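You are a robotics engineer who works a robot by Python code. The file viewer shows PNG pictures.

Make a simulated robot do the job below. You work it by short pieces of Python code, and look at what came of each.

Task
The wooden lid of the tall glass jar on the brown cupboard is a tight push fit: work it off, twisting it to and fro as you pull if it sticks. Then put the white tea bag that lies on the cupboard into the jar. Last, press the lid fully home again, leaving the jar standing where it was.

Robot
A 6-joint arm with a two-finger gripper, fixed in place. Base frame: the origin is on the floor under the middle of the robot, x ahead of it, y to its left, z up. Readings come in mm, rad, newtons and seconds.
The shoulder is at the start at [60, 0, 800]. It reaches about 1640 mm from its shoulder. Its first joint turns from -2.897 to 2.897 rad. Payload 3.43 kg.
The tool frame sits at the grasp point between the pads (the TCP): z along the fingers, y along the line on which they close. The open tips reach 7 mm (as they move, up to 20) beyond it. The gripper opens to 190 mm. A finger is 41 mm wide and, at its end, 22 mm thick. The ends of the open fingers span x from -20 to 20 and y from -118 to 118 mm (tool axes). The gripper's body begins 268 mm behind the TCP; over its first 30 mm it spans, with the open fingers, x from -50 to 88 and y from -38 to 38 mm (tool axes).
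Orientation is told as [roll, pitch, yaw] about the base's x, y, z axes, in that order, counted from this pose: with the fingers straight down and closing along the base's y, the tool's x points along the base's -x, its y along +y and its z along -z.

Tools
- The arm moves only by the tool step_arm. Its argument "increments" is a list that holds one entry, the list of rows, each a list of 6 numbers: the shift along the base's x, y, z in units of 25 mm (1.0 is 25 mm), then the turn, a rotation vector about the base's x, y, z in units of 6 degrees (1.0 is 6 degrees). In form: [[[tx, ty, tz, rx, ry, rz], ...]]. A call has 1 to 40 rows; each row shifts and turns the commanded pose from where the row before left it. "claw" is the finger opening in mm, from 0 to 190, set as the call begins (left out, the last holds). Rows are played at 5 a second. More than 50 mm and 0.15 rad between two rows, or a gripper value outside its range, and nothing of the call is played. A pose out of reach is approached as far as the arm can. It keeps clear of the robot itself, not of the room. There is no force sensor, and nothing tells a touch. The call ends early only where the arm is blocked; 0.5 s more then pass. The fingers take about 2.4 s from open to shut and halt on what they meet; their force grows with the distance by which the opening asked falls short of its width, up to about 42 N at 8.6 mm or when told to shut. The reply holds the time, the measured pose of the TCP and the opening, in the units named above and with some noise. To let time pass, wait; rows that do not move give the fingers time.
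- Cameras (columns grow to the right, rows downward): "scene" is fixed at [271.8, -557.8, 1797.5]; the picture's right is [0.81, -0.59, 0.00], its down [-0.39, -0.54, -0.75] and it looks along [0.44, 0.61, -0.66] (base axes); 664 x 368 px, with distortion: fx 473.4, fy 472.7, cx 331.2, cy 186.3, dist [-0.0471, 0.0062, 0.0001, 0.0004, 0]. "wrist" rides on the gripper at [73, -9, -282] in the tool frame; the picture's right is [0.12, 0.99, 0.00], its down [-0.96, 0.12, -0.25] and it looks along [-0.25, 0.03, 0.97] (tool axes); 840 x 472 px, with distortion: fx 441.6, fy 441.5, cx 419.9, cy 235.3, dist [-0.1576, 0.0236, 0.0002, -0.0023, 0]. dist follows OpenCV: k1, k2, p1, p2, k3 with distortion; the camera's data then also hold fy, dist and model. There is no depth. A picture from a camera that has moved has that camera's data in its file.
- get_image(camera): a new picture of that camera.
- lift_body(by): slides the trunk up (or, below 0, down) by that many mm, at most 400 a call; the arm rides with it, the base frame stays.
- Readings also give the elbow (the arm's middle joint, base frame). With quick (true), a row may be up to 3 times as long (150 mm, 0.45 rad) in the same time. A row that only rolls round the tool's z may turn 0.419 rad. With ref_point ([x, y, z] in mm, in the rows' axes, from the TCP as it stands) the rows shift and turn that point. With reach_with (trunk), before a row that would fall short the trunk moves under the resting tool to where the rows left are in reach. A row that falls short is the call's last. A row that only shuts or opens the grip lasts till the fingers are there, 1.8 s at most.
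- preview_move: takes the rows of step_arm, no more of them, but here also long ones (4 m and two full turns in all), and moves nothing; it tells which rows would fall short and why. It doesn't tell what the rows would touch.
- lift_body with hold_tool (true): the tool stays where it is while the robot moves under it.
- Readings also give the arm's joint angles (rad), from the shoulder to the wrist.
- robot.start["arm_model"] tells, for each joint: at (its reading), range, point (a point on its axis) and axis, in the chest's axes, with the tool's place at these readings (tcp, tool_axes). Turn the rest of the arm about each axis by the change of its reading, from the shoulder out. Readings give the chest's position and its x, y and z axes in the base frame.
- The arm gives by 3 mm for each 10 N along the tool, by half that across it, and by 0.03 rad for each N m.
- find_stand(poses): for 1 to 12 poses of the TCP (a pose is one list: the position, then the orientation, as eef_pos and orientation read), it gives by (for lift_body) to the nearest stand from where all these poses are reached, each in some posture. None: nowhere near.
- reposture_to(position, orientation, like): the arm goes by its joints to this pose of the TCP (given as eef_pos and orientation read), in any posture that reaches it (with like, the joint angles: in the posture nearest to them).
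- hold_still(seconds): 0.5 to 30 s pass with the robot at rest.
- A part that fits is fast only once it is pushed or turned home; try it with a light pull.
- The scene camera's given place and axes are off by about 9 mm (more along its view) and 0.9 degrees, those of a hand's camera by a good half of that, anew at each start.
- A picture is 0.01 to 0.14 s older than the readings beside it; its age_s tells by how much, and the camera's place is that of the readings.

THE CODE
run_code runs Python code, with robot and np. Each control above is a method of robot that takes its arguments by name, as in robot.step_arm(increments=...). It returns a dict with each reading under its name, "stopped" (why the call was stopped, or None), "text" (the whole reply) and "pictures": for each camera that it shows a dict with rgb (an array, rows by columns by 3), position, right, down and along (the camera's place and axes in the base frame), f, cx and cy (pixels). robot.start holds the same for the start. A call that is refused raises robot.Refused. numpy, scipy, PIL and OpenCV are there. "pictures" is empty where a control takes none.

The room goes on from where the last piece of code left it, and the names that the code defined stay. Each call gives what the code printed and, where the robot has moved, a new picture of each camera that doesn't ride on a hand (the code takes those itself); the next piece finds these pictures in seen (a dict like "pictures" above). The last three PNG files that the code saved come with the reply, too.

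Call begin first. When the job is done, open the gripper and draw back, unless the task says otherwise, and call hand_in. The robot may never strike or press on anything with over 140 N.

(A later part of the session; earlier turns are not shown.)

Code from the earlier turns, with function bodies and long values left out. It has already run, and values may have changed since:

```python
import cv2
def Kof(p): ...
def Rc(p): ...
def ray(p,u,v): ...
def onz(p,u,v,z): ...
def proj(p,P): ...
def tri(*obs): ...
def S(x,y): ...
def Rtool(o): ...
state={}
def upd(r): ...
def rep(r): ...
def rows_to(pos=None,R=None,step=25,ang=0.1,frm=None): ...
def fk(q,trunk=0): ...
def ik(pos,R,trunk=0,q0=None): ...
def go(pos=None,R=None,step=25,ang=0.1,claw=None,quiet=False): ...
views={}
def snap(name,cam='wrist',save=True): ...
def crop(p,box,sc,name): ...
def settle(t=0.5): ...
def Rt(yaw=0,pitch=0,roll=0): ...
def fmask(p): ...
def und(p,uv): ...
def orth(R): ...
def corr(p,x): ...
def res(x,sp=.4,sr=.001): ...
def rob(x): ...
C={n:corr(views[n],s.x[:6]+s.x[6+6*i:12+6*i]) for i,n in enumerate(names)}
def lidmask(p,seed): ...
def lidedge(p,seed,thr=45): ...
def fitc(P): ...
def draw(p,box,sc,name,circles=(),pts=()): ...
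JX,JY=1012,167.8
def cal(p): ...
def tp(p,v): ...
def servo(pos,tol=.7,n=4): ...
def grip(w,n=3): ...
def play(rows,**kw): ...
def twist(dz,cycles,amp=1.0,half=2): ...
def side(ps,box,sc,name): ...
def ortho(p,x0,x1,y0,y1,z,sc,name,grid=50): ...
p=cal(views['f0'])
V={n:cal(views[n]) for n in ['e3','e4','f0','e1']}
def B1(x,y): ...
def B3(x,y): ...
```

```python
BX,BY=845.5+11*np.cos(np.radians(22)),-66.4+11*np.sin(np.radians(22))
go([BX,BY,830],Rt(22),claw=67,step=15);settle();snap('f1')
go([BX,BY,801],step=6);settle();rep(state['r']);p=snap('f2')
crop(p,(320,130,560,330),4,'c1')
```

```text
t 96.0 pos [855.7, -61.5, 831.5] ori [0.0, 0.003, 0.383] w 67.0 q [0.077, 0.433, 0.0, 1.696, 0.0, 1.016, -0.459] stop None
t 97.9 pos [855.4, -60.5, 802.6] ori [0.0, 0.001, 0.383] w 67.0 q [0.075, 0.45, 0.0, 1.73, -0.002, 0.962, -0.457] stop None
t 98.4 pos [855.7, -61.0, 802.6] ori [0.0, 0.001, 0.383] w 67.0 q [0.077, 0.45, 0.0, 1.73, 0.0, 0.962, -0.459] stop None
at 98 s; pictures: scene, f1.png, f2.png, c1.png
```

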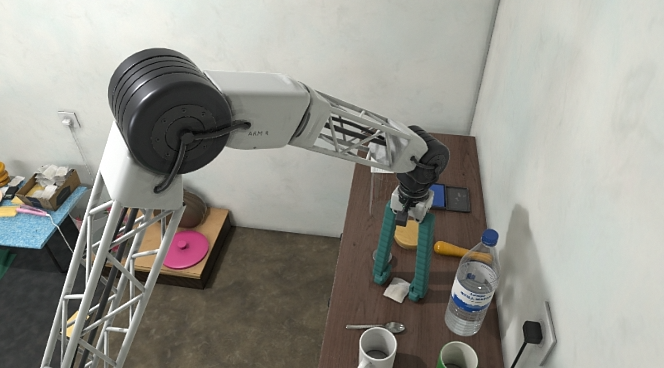

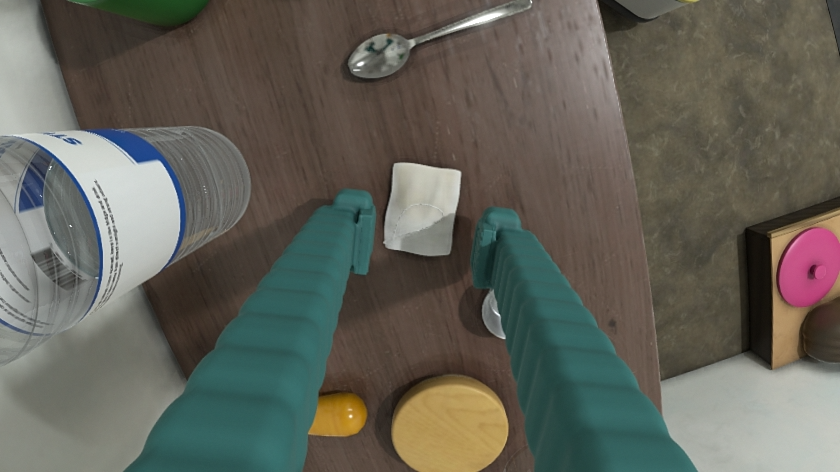

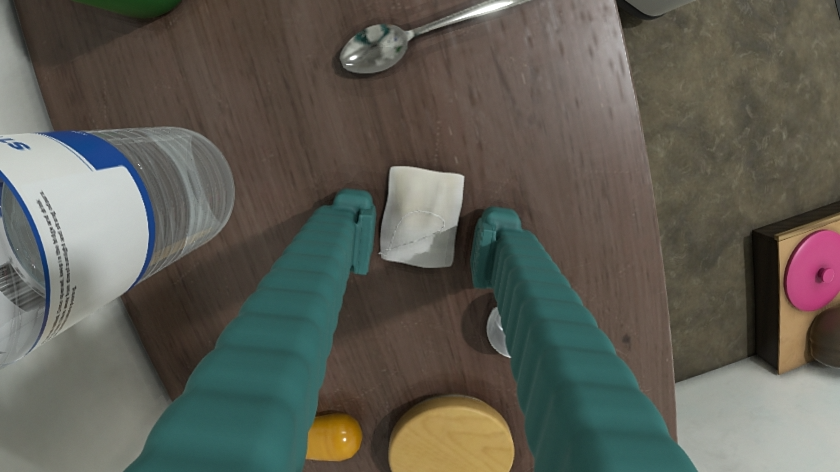

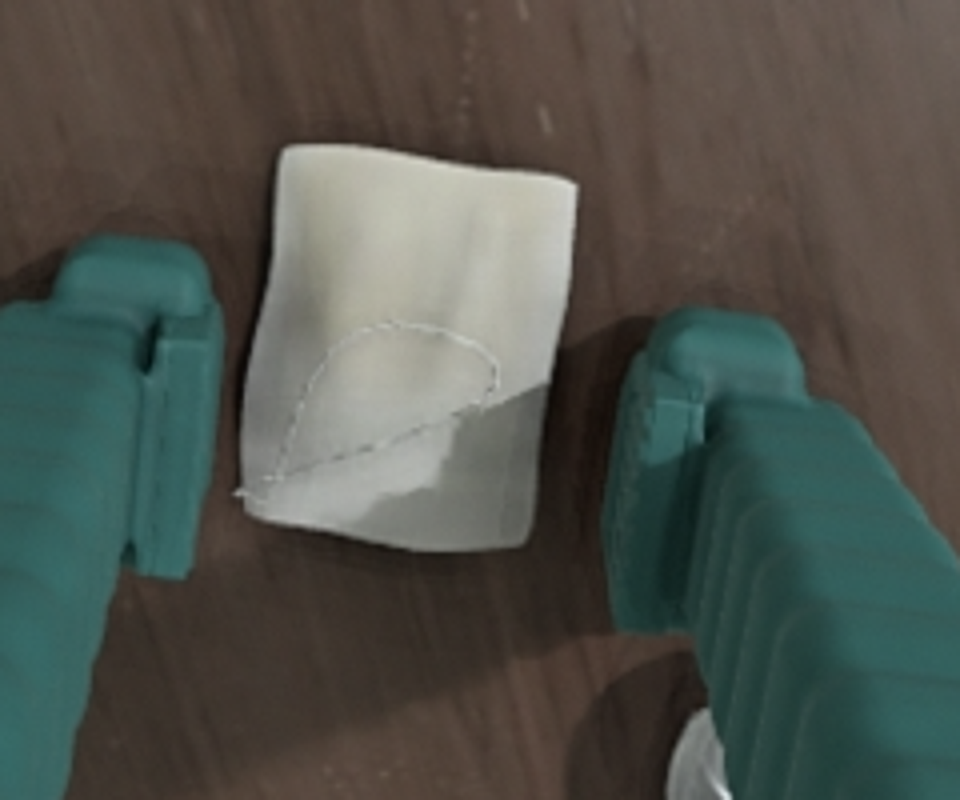

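```python
go([BX+.5,BY-1.5,798.5]);settle();rep(state['r'])
grip(54);grip(44);p=snap('f3')
crop(p,(320,130,560,330),4,'c1')
```

```text
t 98.8 pos [855.9, -63.2, 799.5] ori [0.0, 0.001, 0.383] w 67.0 q [0.079, 0.452, 0.0, 1.731, 0.0, 0.96, -0.461] stop None
t 99.3 pos [855.8, -63.2, 799.7] ori [0.0, 0.001, 0.383] w 67.0 q [0.079, 0.452, 0.0, 1.731, 0.0, 0.96, -0.461] stop None
t 101.2 pos [855.9, -63.1, 799.7] ori [0.0, 0.001, 0.383] w 54.2 q [0.079, 0.452, 0.0, 1.731, 0.0, 0.96, -0.461] stop None
t 107.3 pos [856.0, -63.0, 799.9] ori [0.001, 0.0, 0.382] w 44.3 q [0.079, 0.452, 0.0, 1.731, 0.0, 0.96, -0.461] stop None
at 107 s; pictures: scene, f3.png, c1.png
```

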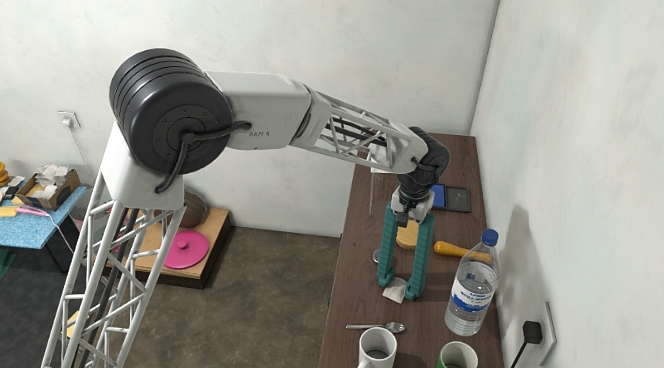

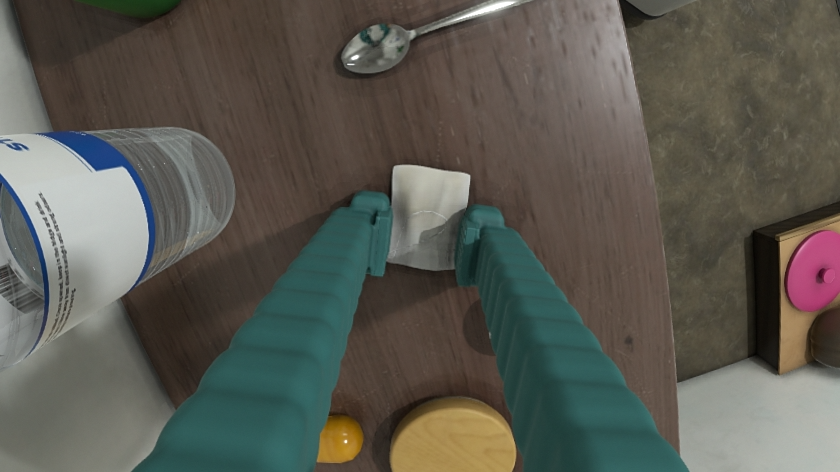

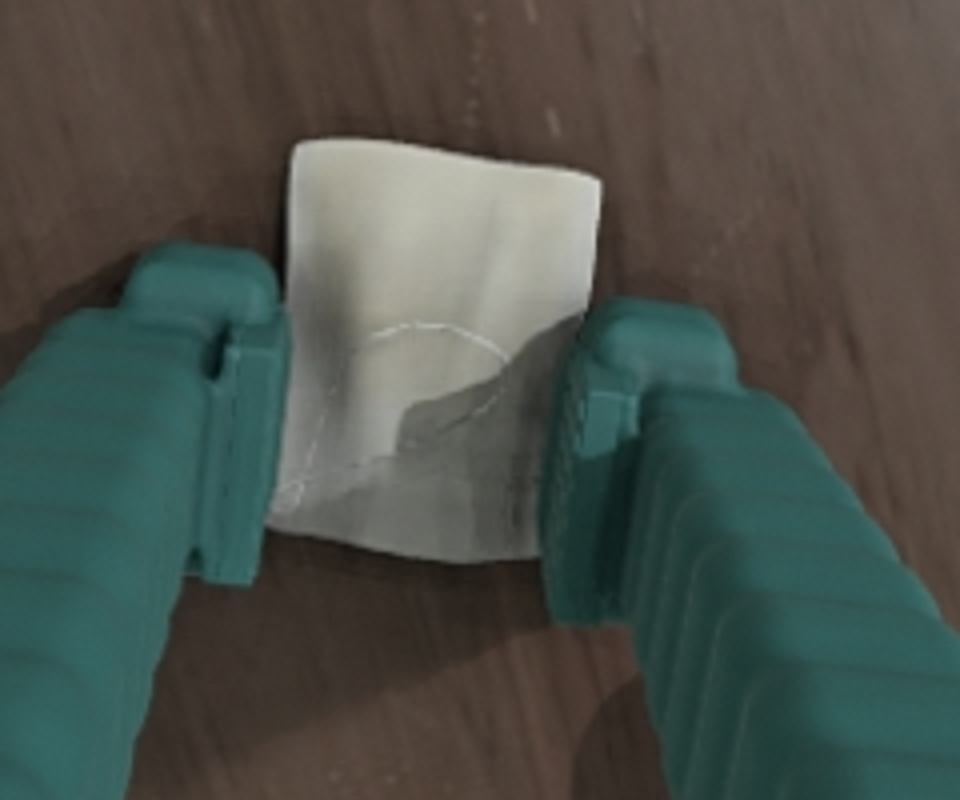

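```python
import time
t=time.time()
r=upd(robot.step_arm(increments=[[[0]*6]*2],claw=26));rep(r);p=snap('f4')
crop(p,(320,130,560,330),4,'c1'); print(time.time()-t)
```

```text
t 109.3 pos [856.2, -62.9, 800.0] ori [0.001, 0.0, 0.382] w 28.6 q [0.079, 0.452, 0.0, 1.73, 0.0, 0.96, -0.461] stop None
7.421996116638184
at 109 s; pictures: scene, f4.png, c1.png
```

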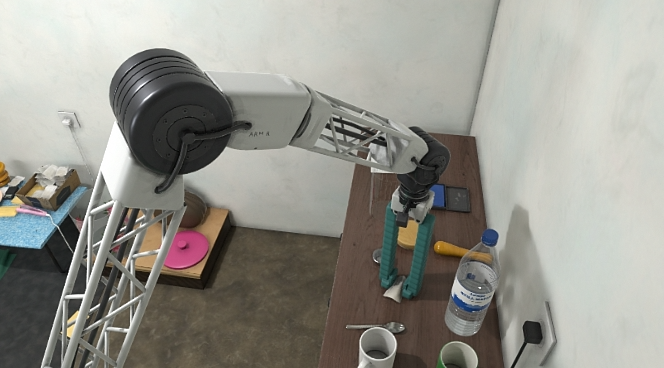

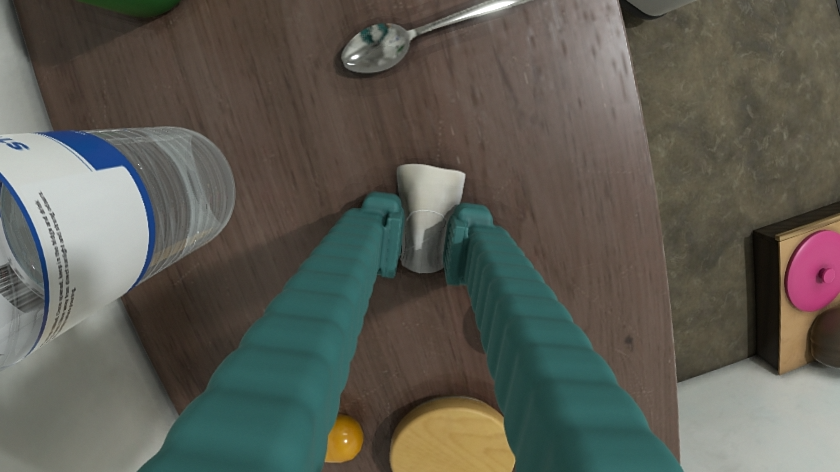

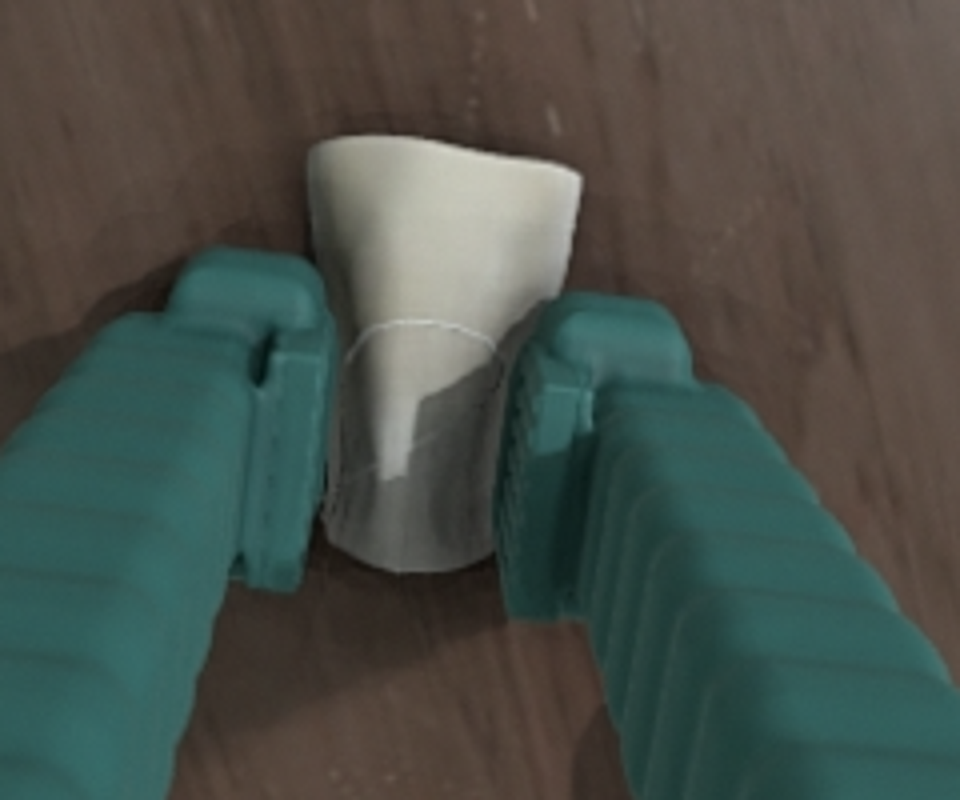

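```python
r=upd(robot.step_arm(increments=[[[0]*6]*3],claw=15));rep(r);p=snap('f5',save=False)
go([BX,BY-1,835],step=7);q=snap('f6')
side([p,q],(340,130,520,330),4,'c1')
```

```text
t 110.3 pos [855.8, -63.7, 799.9] ori [0.001, 0.0, 0.382] w 15.1 q [0.079, 0.452, 0.0, 1.731, 0.0, 0.958, -0.461] stop None
t 112.0 pos [855.7, -61.2, 835.0] ori [0.001, 0.0, 0.382] w 15.1 q [0.079, 0.428, 0.0, 1.696, 0.0, 1.018, -0.461] stop None
at 112 s; pictures: scene, f6.png, c1.png
```

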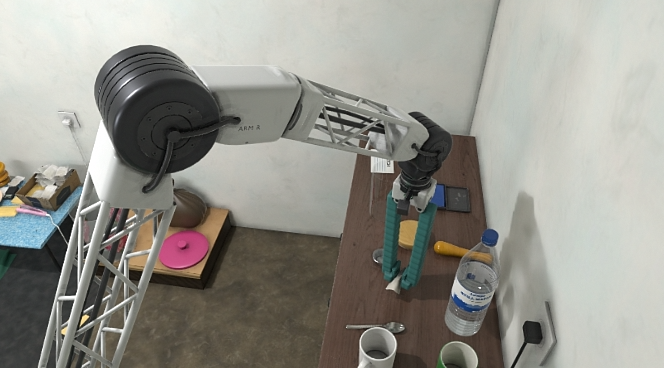

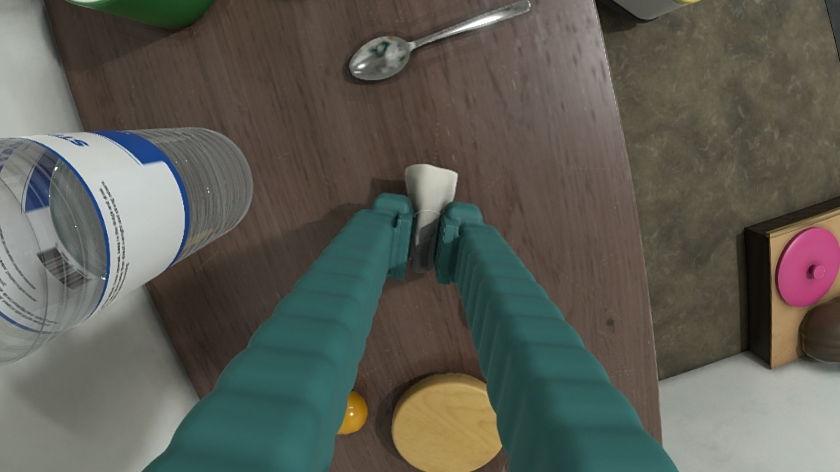

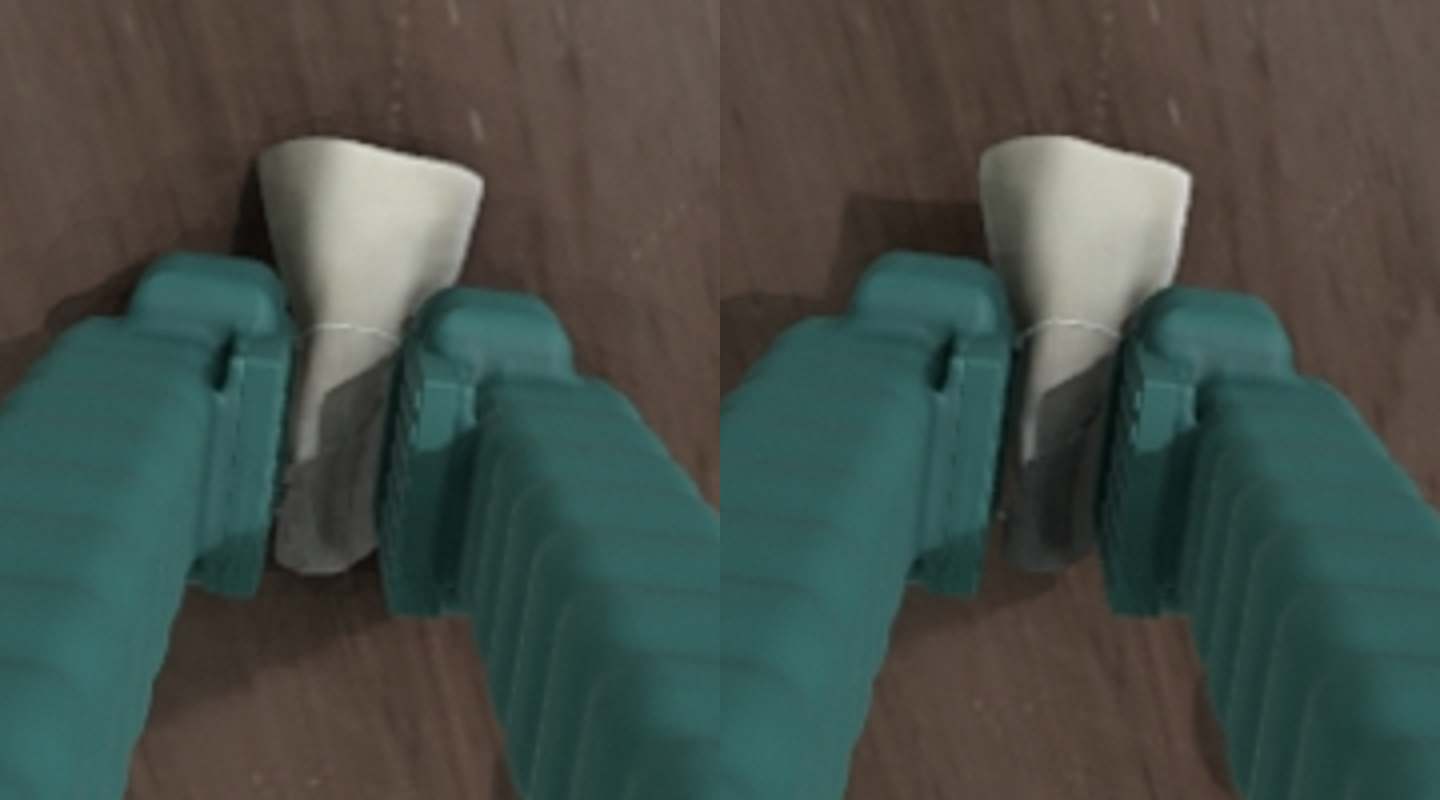

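```python
r=upd(robot.step_arm(increments=[[[0]*6]*2],claw=11));rep(r)
go([BX,BY,1020],step=20)
Rrel=Rt(10,-40)
print(robot.preview_move(increments=[rows_to([JX,JY,1020],Rrel,step=18)[0]])['text'])
go([JX,JY,1020],Rrel,step=18)
p=cal(snap('g0'))
draw(p,(300,100,560,330),4,'c1',circles=[(JX,JY,946,49,(255,0,0))])
sp=snap('sg0','scene',False);crop(sp,(340,110,450,230),7,'c2')
```

```text
t 117.4 pos [855.8, -61.2, 835.3] ori [0.001, 0.002, 0.382] w 11.2 q [0.079, 0.428, 0.0, 1.696, 0.0, 1.019, -0.461] stop None
t 119.9 pos [855.5, -63.7, 1021.0] ori [-0.001, -0.002, 0.382] w 11.2 q [0.079, 0.351, 0.0, 1.443, 0.0, 1.346, -0.461] stop None
every row is in reach
t 123.8 pos [1010.6, 171.1, 1023.1] ori [0.001, -0.703, 0.174] w 11.2 q [-0.178, 0.248, 0.0, 1.796, -0.005, 0.394, 0.007] stop None
at 124 s; pictures: scene, g0.png, c1.png, c2.png
```

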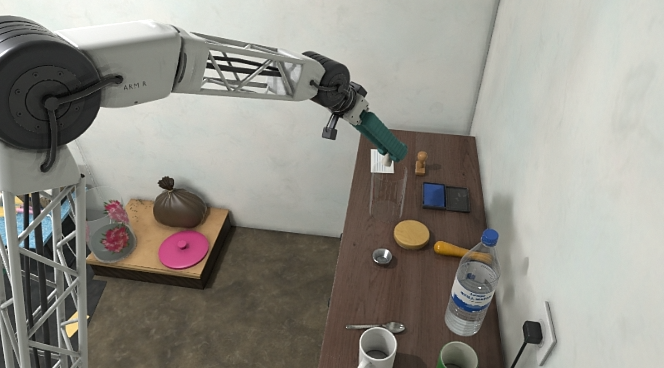

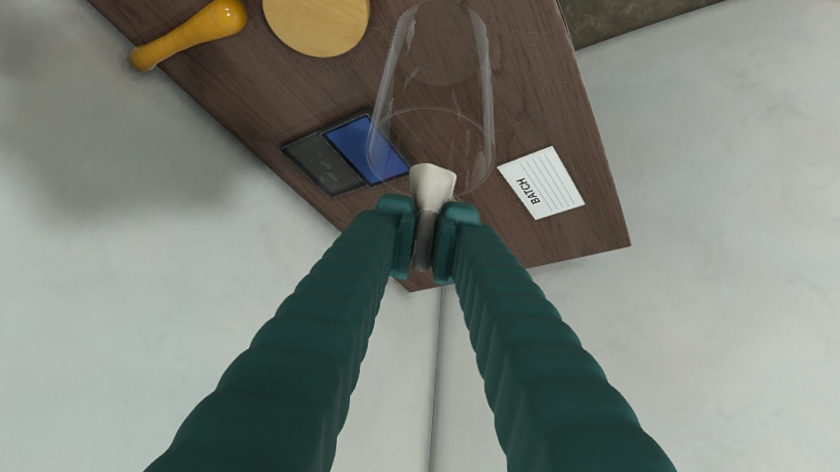

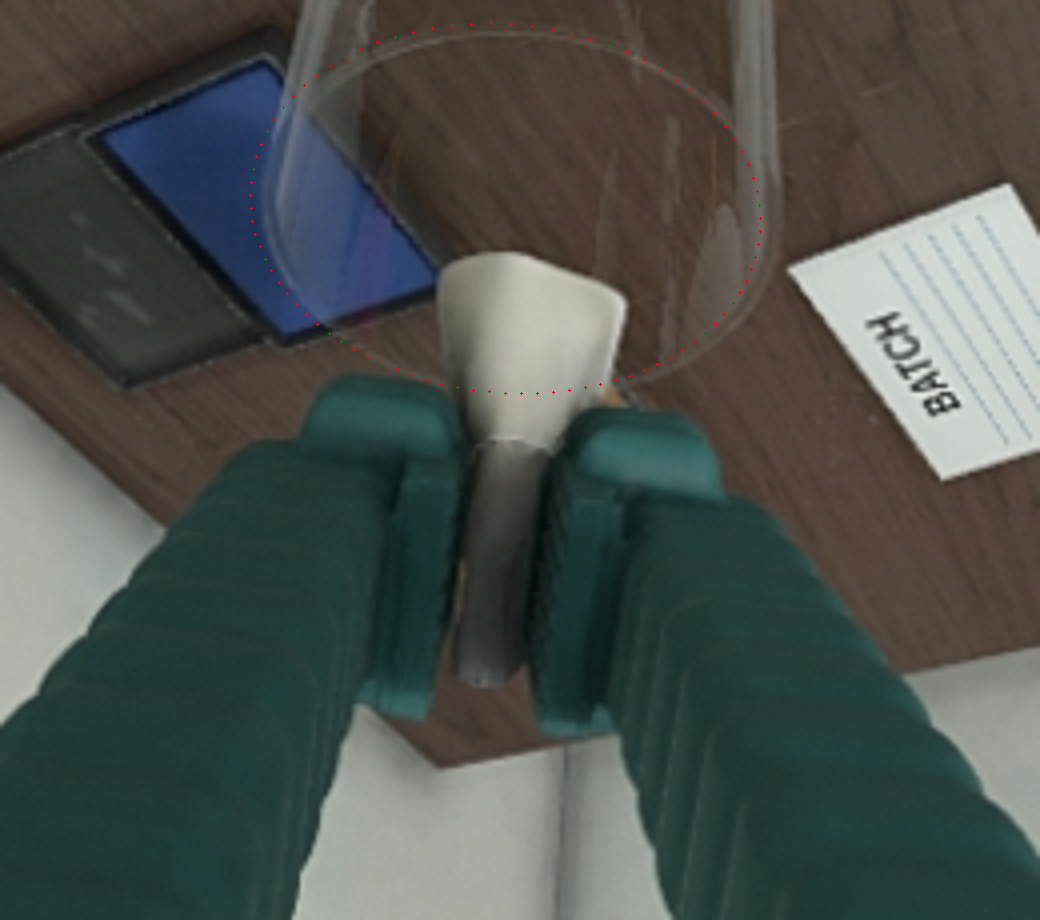

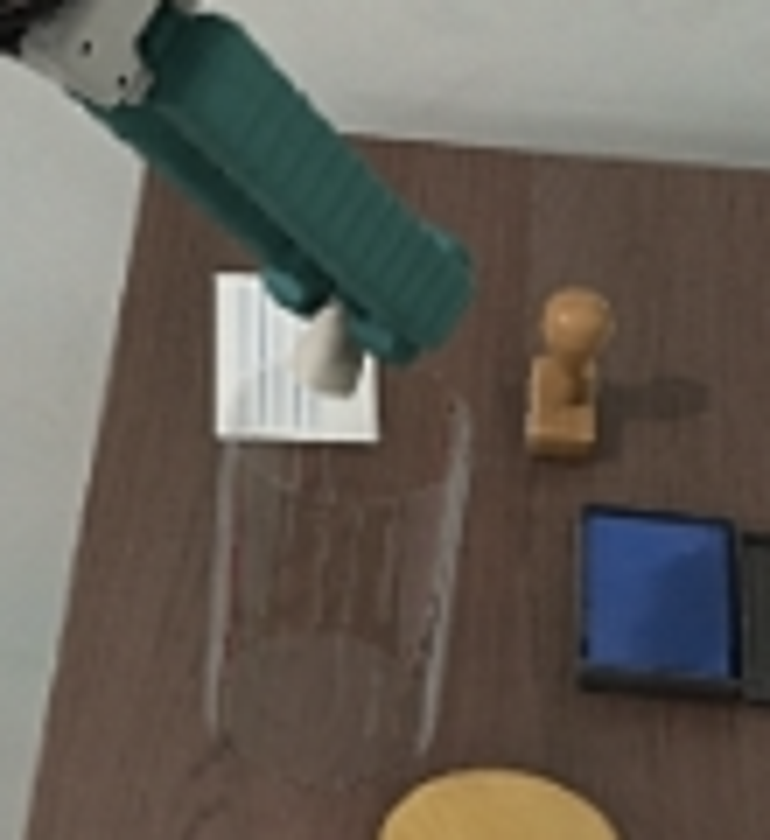

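```python
go([JX+1,JY,982],step=7);settle();rep(state['r'])
p=cal(snap('g1'))
draw(p,(300,100,560,330),4,'c1',circles=[(JX,JY,946,49,(255,0,0))])
sp=snap('sg1','scene',False);crop(sp,(340,110,450,230),7,'c2')
```

```text
t 125.4 pos [1012.8, 167.9, 981.4] ori [0.003, -0.703, 0.174] w 11.2 q [-0.173, 0.272, 0.0, 1.843, 0.01, 0.321, -0.012] stop None
t 126.0 pos [1012.9, 167.9, 981.8] ori [0.001, -0.703, 0.174] w 11.2 q [-0.173, 0.272, 0.0, 1.841, 0.01, 0.323, -0.012] stop None
at 126 s; pictures: scene, g1.png, c1.png, c2.png
```

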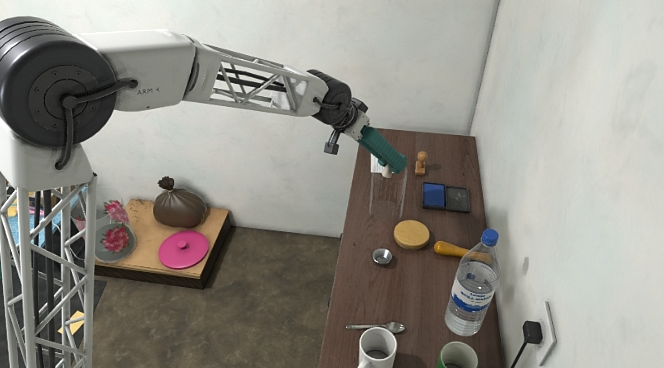

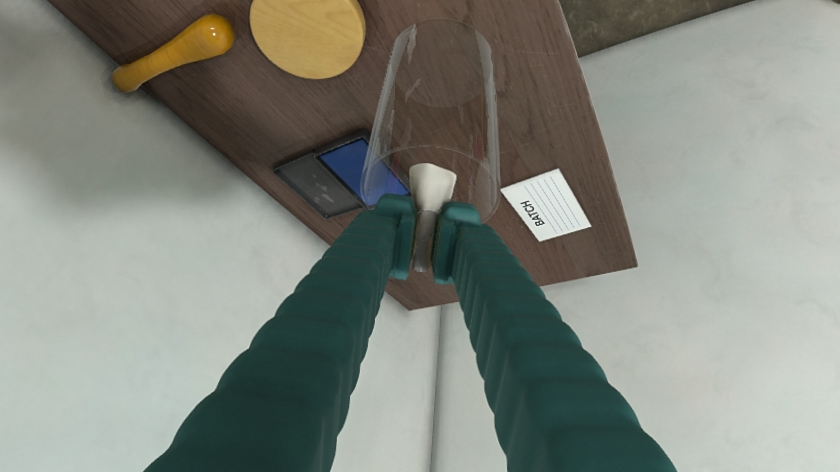

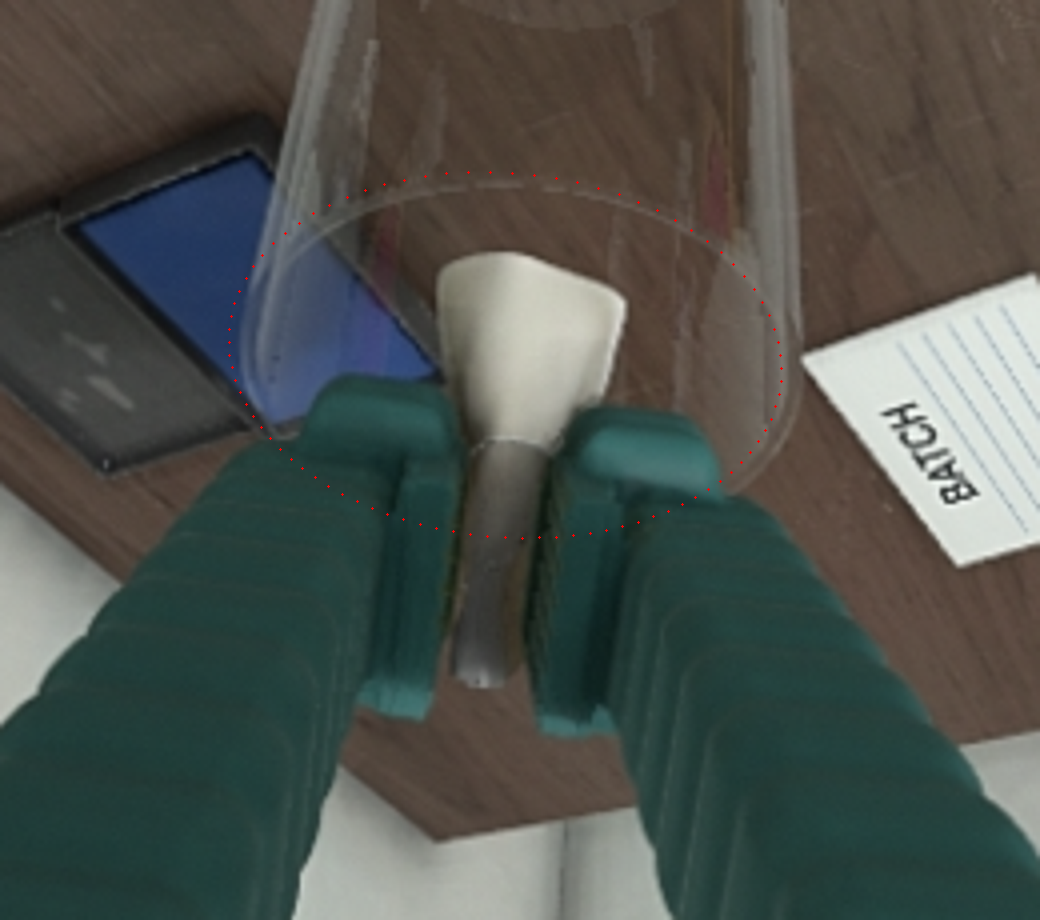

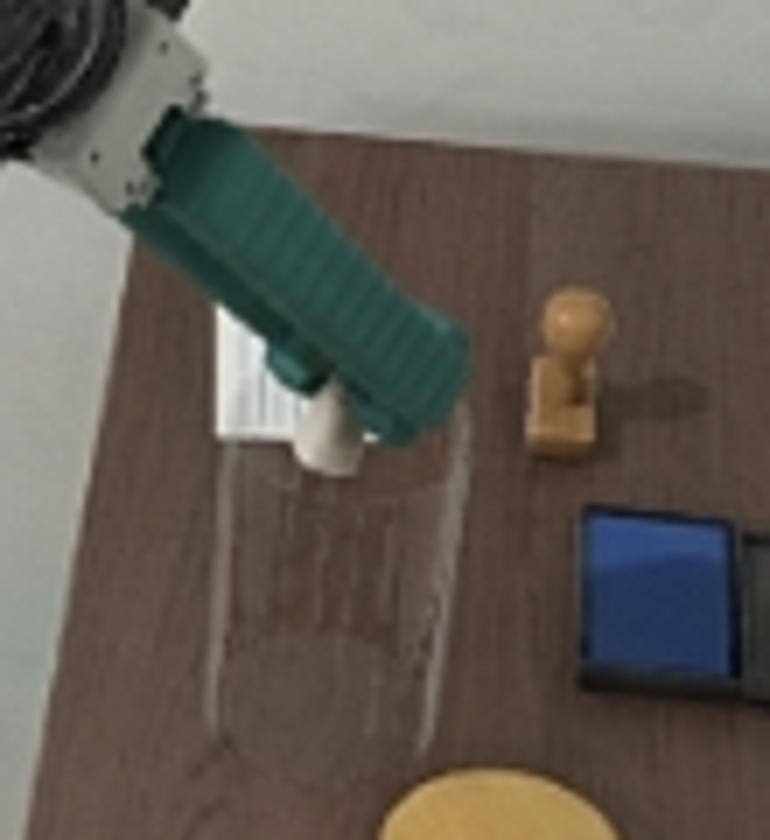

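```python
go([JX+1,JY+2,979.5])
r=upd(robot.step_arm(increments=[[[0]*6]*3],claw=32));rep(r);snap('g2')
r=upd(robot.step_arm(increments=[[[0]*6]*3],claw=62));rep(r);settle(1);snap('g3')
sp=snap('sg3','scene',False);crop(sp,(340,110,450,230),7,'c2')
```

```text
t 126.7 pos [1013.3, 171.2, 980.7] ori [0.001, -0.705, 0.174] w 11.2 q [-0.176, 0.274, 0.0, 1.845, 0.002, 0.318, 0.0] stop None
t 127.9 pos [1013.7, 171.5, 980.5] ori [0.002, -0.705, 0.174] w 32.2 q [-0.178, 0.276, 0.0, 1.843, 0.0, 0.319, 0.002] stop None
t 129.4 pos [1013.7, 171.6, 980.3] ori [0.002, -0.705, 0.174] w 61.9 q [-0.178, 0.276, 0.0, 1.843, 0.0, 0.319, 0.002] stop None
at 130 s; pictures: scene, g2.png, g3.png, c2.png
```

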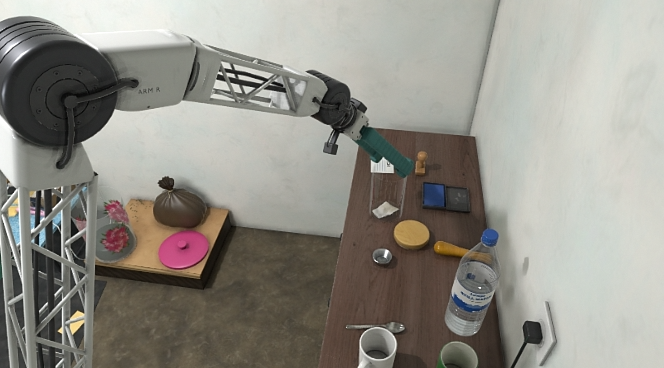

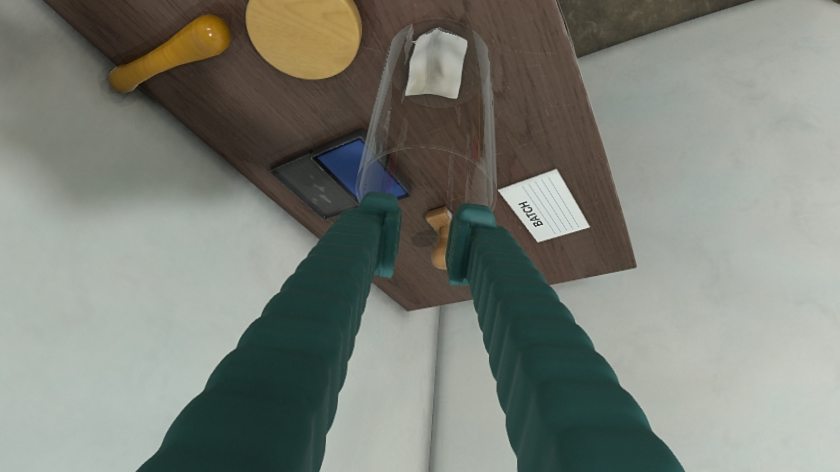

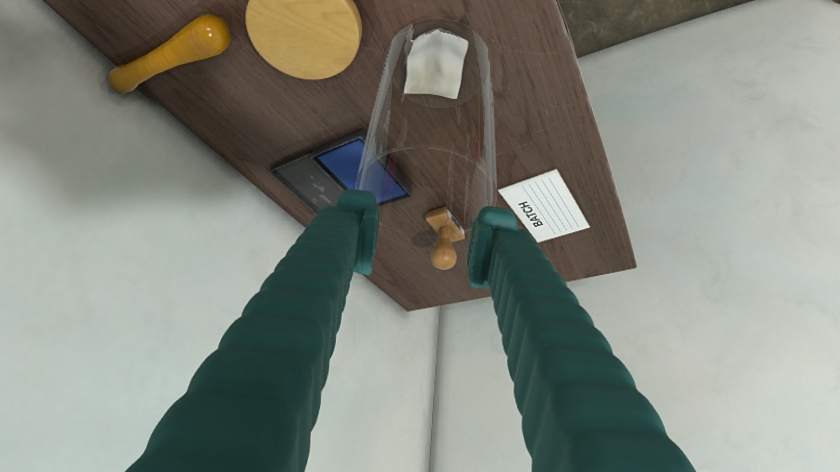

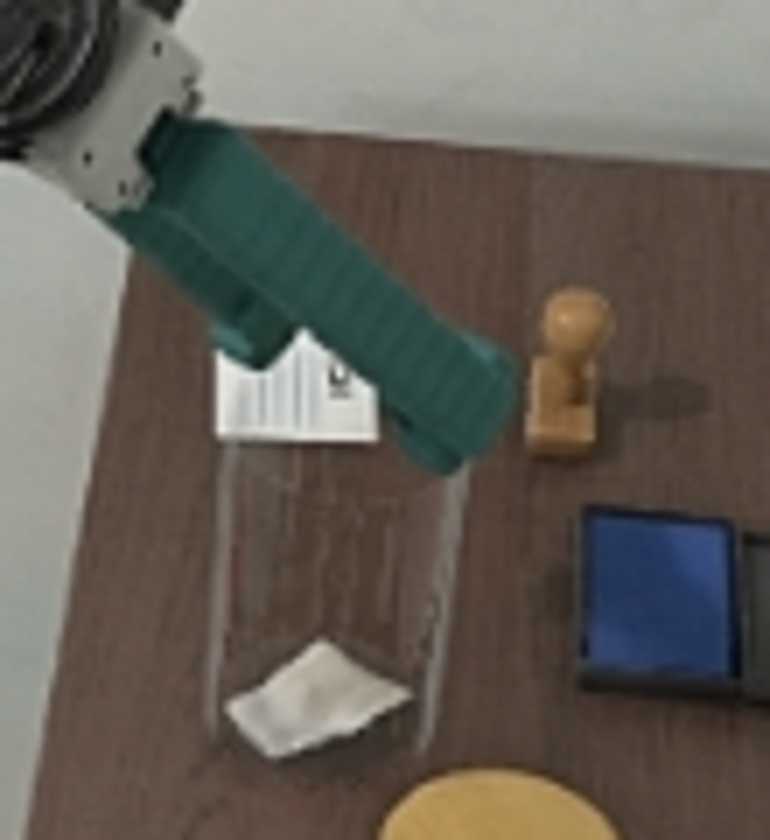

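```python
go([JX,JY,1030],step=12)
go([1011.3,167,1030],Rt(54),claw=122)
go([1011.3,167,985],step=12);settle(1);rep(state['r'])
p=cal(snap('h0'))
draw(p,(330,135,520,320),6,'c1',circles=[(JX,JY,946,49,(255,0,0))])
```

```text
t 131.9 pos [1013.8, 168.7, 1030.2] ori [0.002, -0.705, 0.174] w 61.9 q [-0.175, 0.246, 0.0, 1.78, 0.003, 0.412, -0.003] stop None
t 134.5 pos [1010.9, 166.7, 1033.5] ori [0.001, -0.004, 0.941] w 121.5 q [-0.173, 0.625, 0.0, 0.948, 0.002, 1.566, -0.768] stop None
t 135.8 pos [1012.3, 167.5, 987.3] ori [0.003, -0.003, 0.94] w 121.5 q [-0.173, 0.621, 0.0, 1.042, 0.003, 1.477, -0.766] stop None
t 136.8 pos [1012.2, 167.5, 987.2] ori [0.003, -0.003, 0.94] w 121.5 q [-0.173, 0.621, 0.0, 1.044, 0.003, 1.477, -0.766] stop None
at 137 s; pictures: scene, h0.png, c1.png
```

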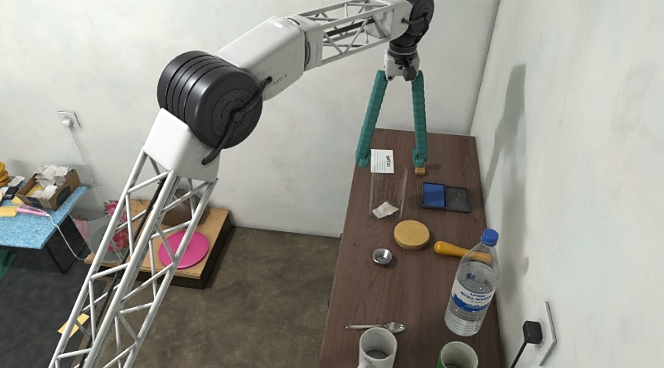

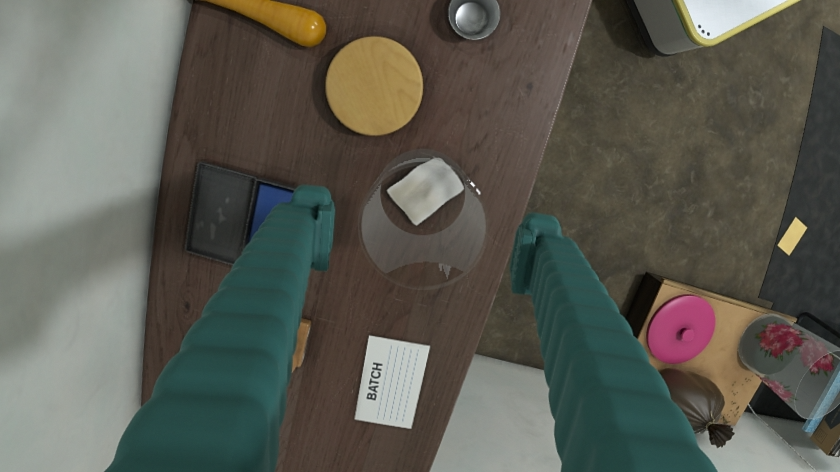

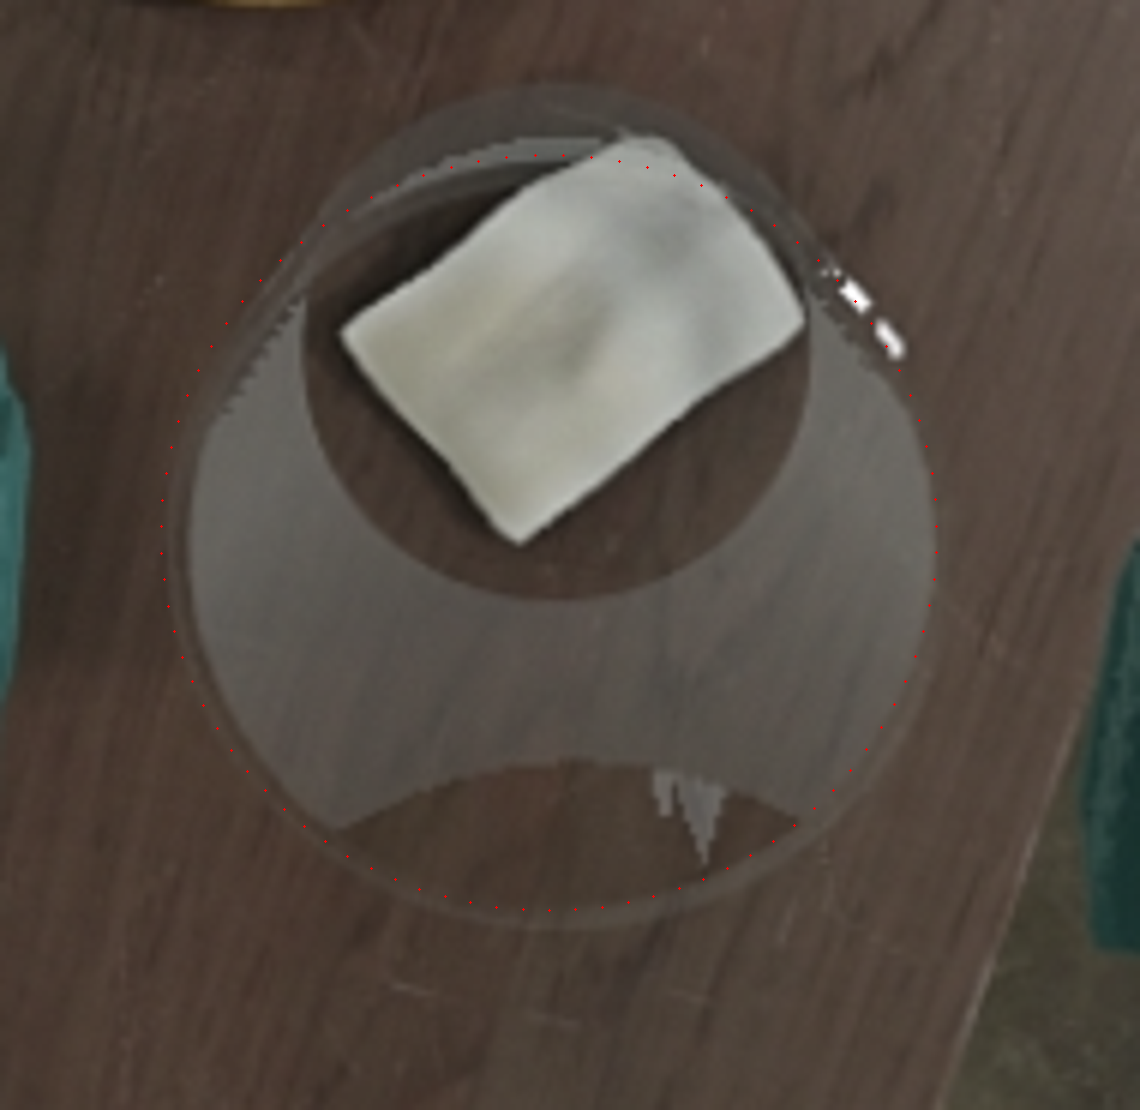

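```python
from scipy.ndimage import map_coordinates
def edgefit(p,c,z,r0,dr,angs,chan,sign=-1):
    g=cv2.GaussianBlur(chan,(0,0),.7);out=[]
    for a in angs:
        rr=np.arange(r0-dr,r0+dr,.1);P=np.c_[c[0]+rr*np.cos(a),c[1]+rr*np.sin(a),z+0*rr];uv=proj(p,P)
        v=map_coordinates(g,[uv[:,1],uv[:,0]],order=3);d=sign*np.gradient(v);i=np.argmax(d)
        if 1<i<len(rr)-2: out.append(P[i])
    return np.array(out)
def yel(p):
    rgb=p['rgb'].astype(float)+3;return np.log(rgb[...,1]/rgb[...,2])
def lidfit(p,c,z):
    P=edgefit(p,c,z,49.5,5,np.radians(np.arange(0,360,3)),yel(p));return fitc(P)
for n in ['d2','d3','d4','d5','d6','e0','e2']:
    p=cal(views[n]);z=p['tcp'][2]-(2.6 if n!='d2' else .8)
    f,e=lidfit(p,p['tcp'],z);print(n,f,e,p['tcp'],(p['Rt'].T@(np.array([f[0],f[1],z])-p['tcp'])).round(2))
res_=[]
for i in range(4):
    settle();p=cal(snap('h%d'%(i+1),save=False))
    rgb=p['rgb'].astype(float)
    angs=np.radians(54+np.r_[np.arange(35,105,3),np.arange(-105,-35,3)])
    P=edgefit(p,(1011.6,170),946,47,2.5,angs,rgb[...,2]);f=fitc(P);print(f,p['tcp'],p['position'].round(1));res_.append(f[0])
print(np.mean(res_,0))
f,e=lidfit(p,(1000.6,43.8),806.3);print('lid on table',f,e)
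```

```text
d2 [1010.25  167.44   50.21] 0.53 [1011.7  169.4  962.1] [2.44 0.03 0.8 ]
d3 [1009.27  170.37   50.4 ] 0.56 [1011.1  167.9  963.9] [-0.93  2.94  2.59]
d4 [1010.32  168.04   49.48] 0.61 [1011.4  168.3  970.9] [0.84 0.71 2.6 ]
d5 [1009.77  169.17   50.03] 0.57 [1011.2  168.3  980.6] [0.14 1.66 2.6 ]
d6 [1010.04  168.7    49.71] 0.59 [1012.5  167.5 1039.4] [0.48 2.69 2.61]
e0 [999.34  44.    49.94] 0.45 [ 999.6   44.  1042.8] [0.02 0.26 2.6 ]
e2 [999.77  43.96  51.07] 0.62 [1000.6   43.8  808.8] [-0.08  0.82  2.61]
(array([1011.32,  169.88,   47.11]), np.float64(0.14)) [1012.2  167.6  987.1] [ 975.2  100.1 1270.7]
(array([1011.29,  169.95,   47.1 ]), np.float64(0.09)) [1012.3  167.7  986.9] [ 975.3  100.2 1270.5]
(array([1011.36,  169.96,   47.08]), np.float64(0.1)) [1012.3  167.7  986.9] [ 975.3  100.2 1270.5]
(array([1011.33,  169.94,   47.07]), np.float64(0.1)) [1012.3  167.7  986.9] [ 975.3  100.2 1270.5]
[1011.325   169.9325   47.09  ]
lid on table [998.42  45.96  51.42] 0.12
at 139 s; pictures: scene
```

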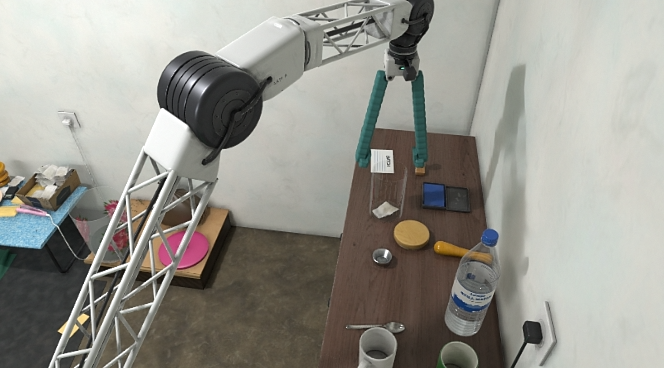

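```python
RIM=np.array([1011.3,169.9]);HREF=p
go([1011.3,167,1020],step=15)
go([1000,44,1020],Rt(85),claw=118,step=20)
go([1000,44,860],step=20);settle()
p=cal(snap('i0'));f,e=lidfit(p,(1000,44),806.3);print(f,e,p['tcp'])
go([1000,44,808],step=8);settle();rep(state['r'])
p=cal(snap('i1'));f,e=lidfit(p,(1000,44),806.3);print(f,e,p['tcp'])
side([views['e3'],p],(290,140,570,320),2.5,'c1')
```

```text
t 139.8 pos [1011.8, 168.3, 1020.0] ori [0.001, -0.005, 0.94] w 121.5 q [-0.173, 0.623, 0.0, 0.974, 0.002, 1.543, -0.766] stop None
t 141.6 pos [999.0, 43.6, 1022.6] ori [-0.002, -0.009, 1.484] w 117.6 q [-0.044, 0.574, 0.0, 1.059, 0.009, 1.504, -1.442] stop None
t 143.6 pos [1000.0, 43.9, 862.0] ori [-0.001, -0.005, 1.483] w 117.6 q [-0.045, 0.607, 0.0, 1.316, 0.003, 1.218, -1.436] stop None
[998.52  44.62  51.29] 0.46 [999.9  43.9 862. ]
t 145.9 pos [999.0, 46.9, 810.8] ori [-0.002, -0.003, 1.483] w 117.6 q [-0.049, 0.63, 0.0, 1.377, 0.002, 1.133, -1.435] stop None
t 146.4 pos [998.9, 46.8, 811.0] ori [-0.002, -0.005, 1.483] w 117.6 q [-0.047, 0.63, 0.0, 1.377, 0.003, 1.133, -1.435] stop None
[998.6   43.98  50.97] 0.31 [998.9  46.8 811. ]
at 146 s; pictures: scene, i0.png, i1.png, c1.png
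```

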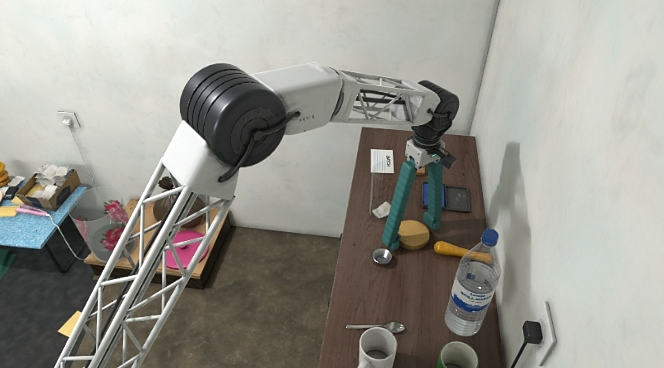

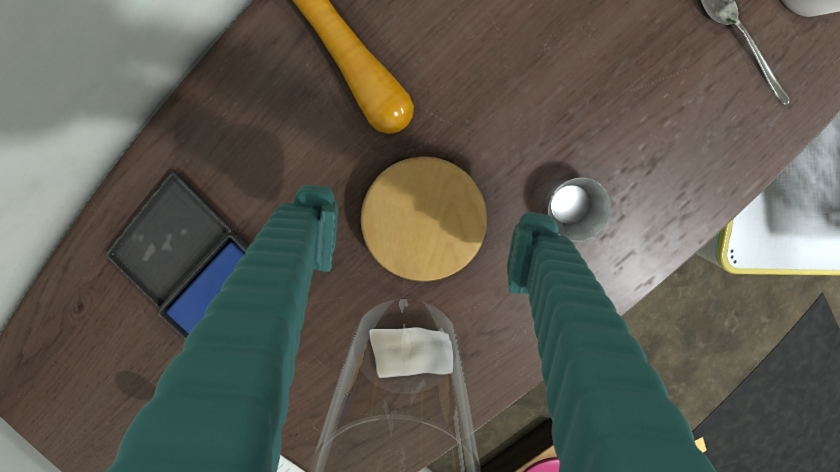

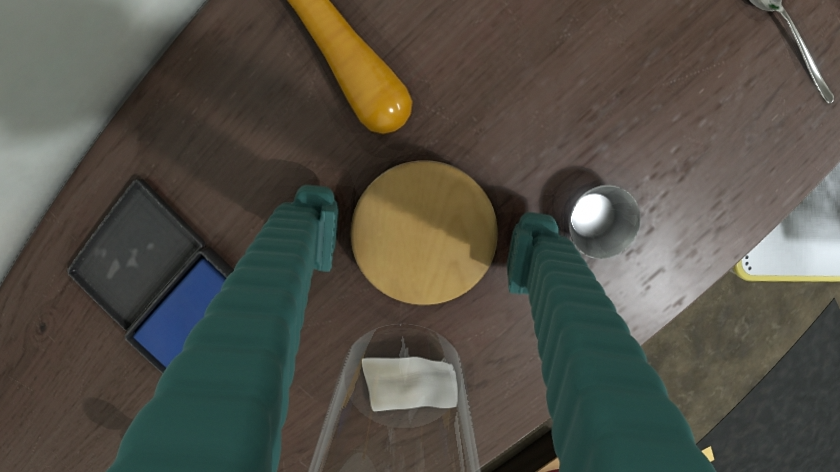

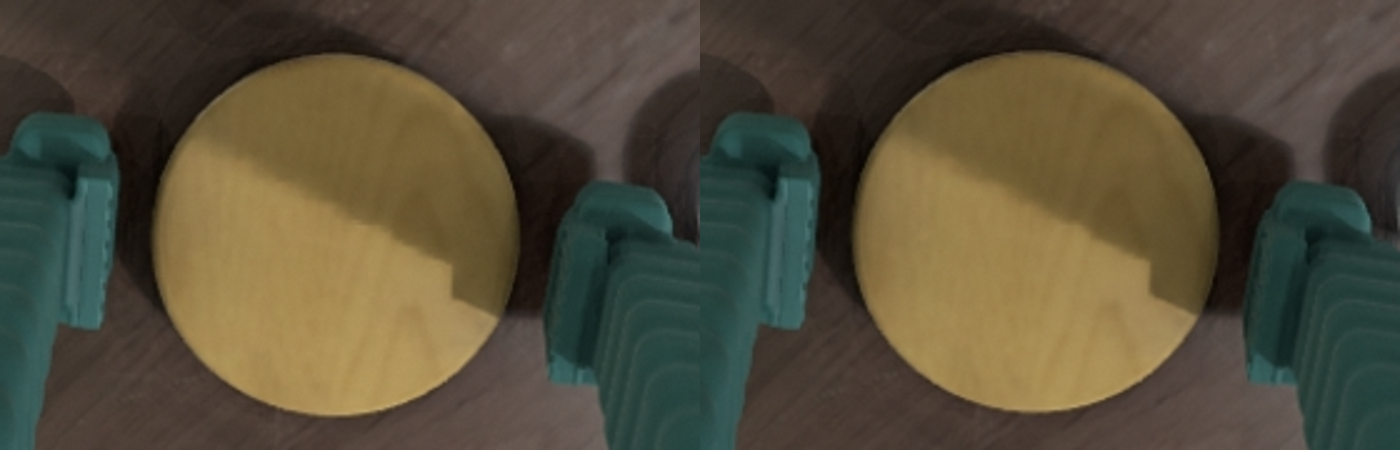

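```python
go([1000,43.5,806]);settle();rep(state['r'])
grip(104);grip(85)
p=cal(snap('i2',save=False))
go([1000,43.5,830],step=6);go([1000,43.5,1020],step=20);settle()
q=cal(snap('i3'))
side([views['e0'],q],(290,140,570,320),2.5,'c1')
```

```text
t 146.9 pos [999.9, 45.0, 807.7] ori [-0.002, -0.005, 1.483] w 117.6 q [-0.047, 0.632, 0.0, 1.379, 0.003, 1.129, -1.436] stop None
t 147.4 pos [999.8, 45.0, 807.6] ori [-0.002, -0.005, 1.483] w 117.6 q [-0.047, 0.632, 0.0, 1.379, 0.003, 1.129, -1.436] stop None
t 149.0 pos [999.9, 45.1, 807.4] ori [-0.002, -0.003, 1.483] w 103.5 q [-0.047, 0.632, 0.0, 1.379, 0.003, 1.129, -1.436] stop None
t 150.9 pos [1000.0, 45.1, 807.2] ori [-0.002, -0.003, 1.483] w 99.6 q [-0.047, 0.634, 0.0, 1.379, 0.002, 1.129, -1.436] stop None
t 152.1 pos [999.5, 44.6, 832.8] ori [-0.002, -0.005, 1.483] w 99.6 q [-0.045, 0.618, 0.0, 1.353, 0.003, 1.169, -1.438] stop None
t 154.5 pos [1003.9, 45.1, 1021.8] ori [-0.002, -0.003, 1.483] w 99.6 q [-0.047, 0.583, 0.0, 1.045, 0.002, 1.511, -1.436] stop None
at 155 s; pictures: scene, i3.png, c1.png
```

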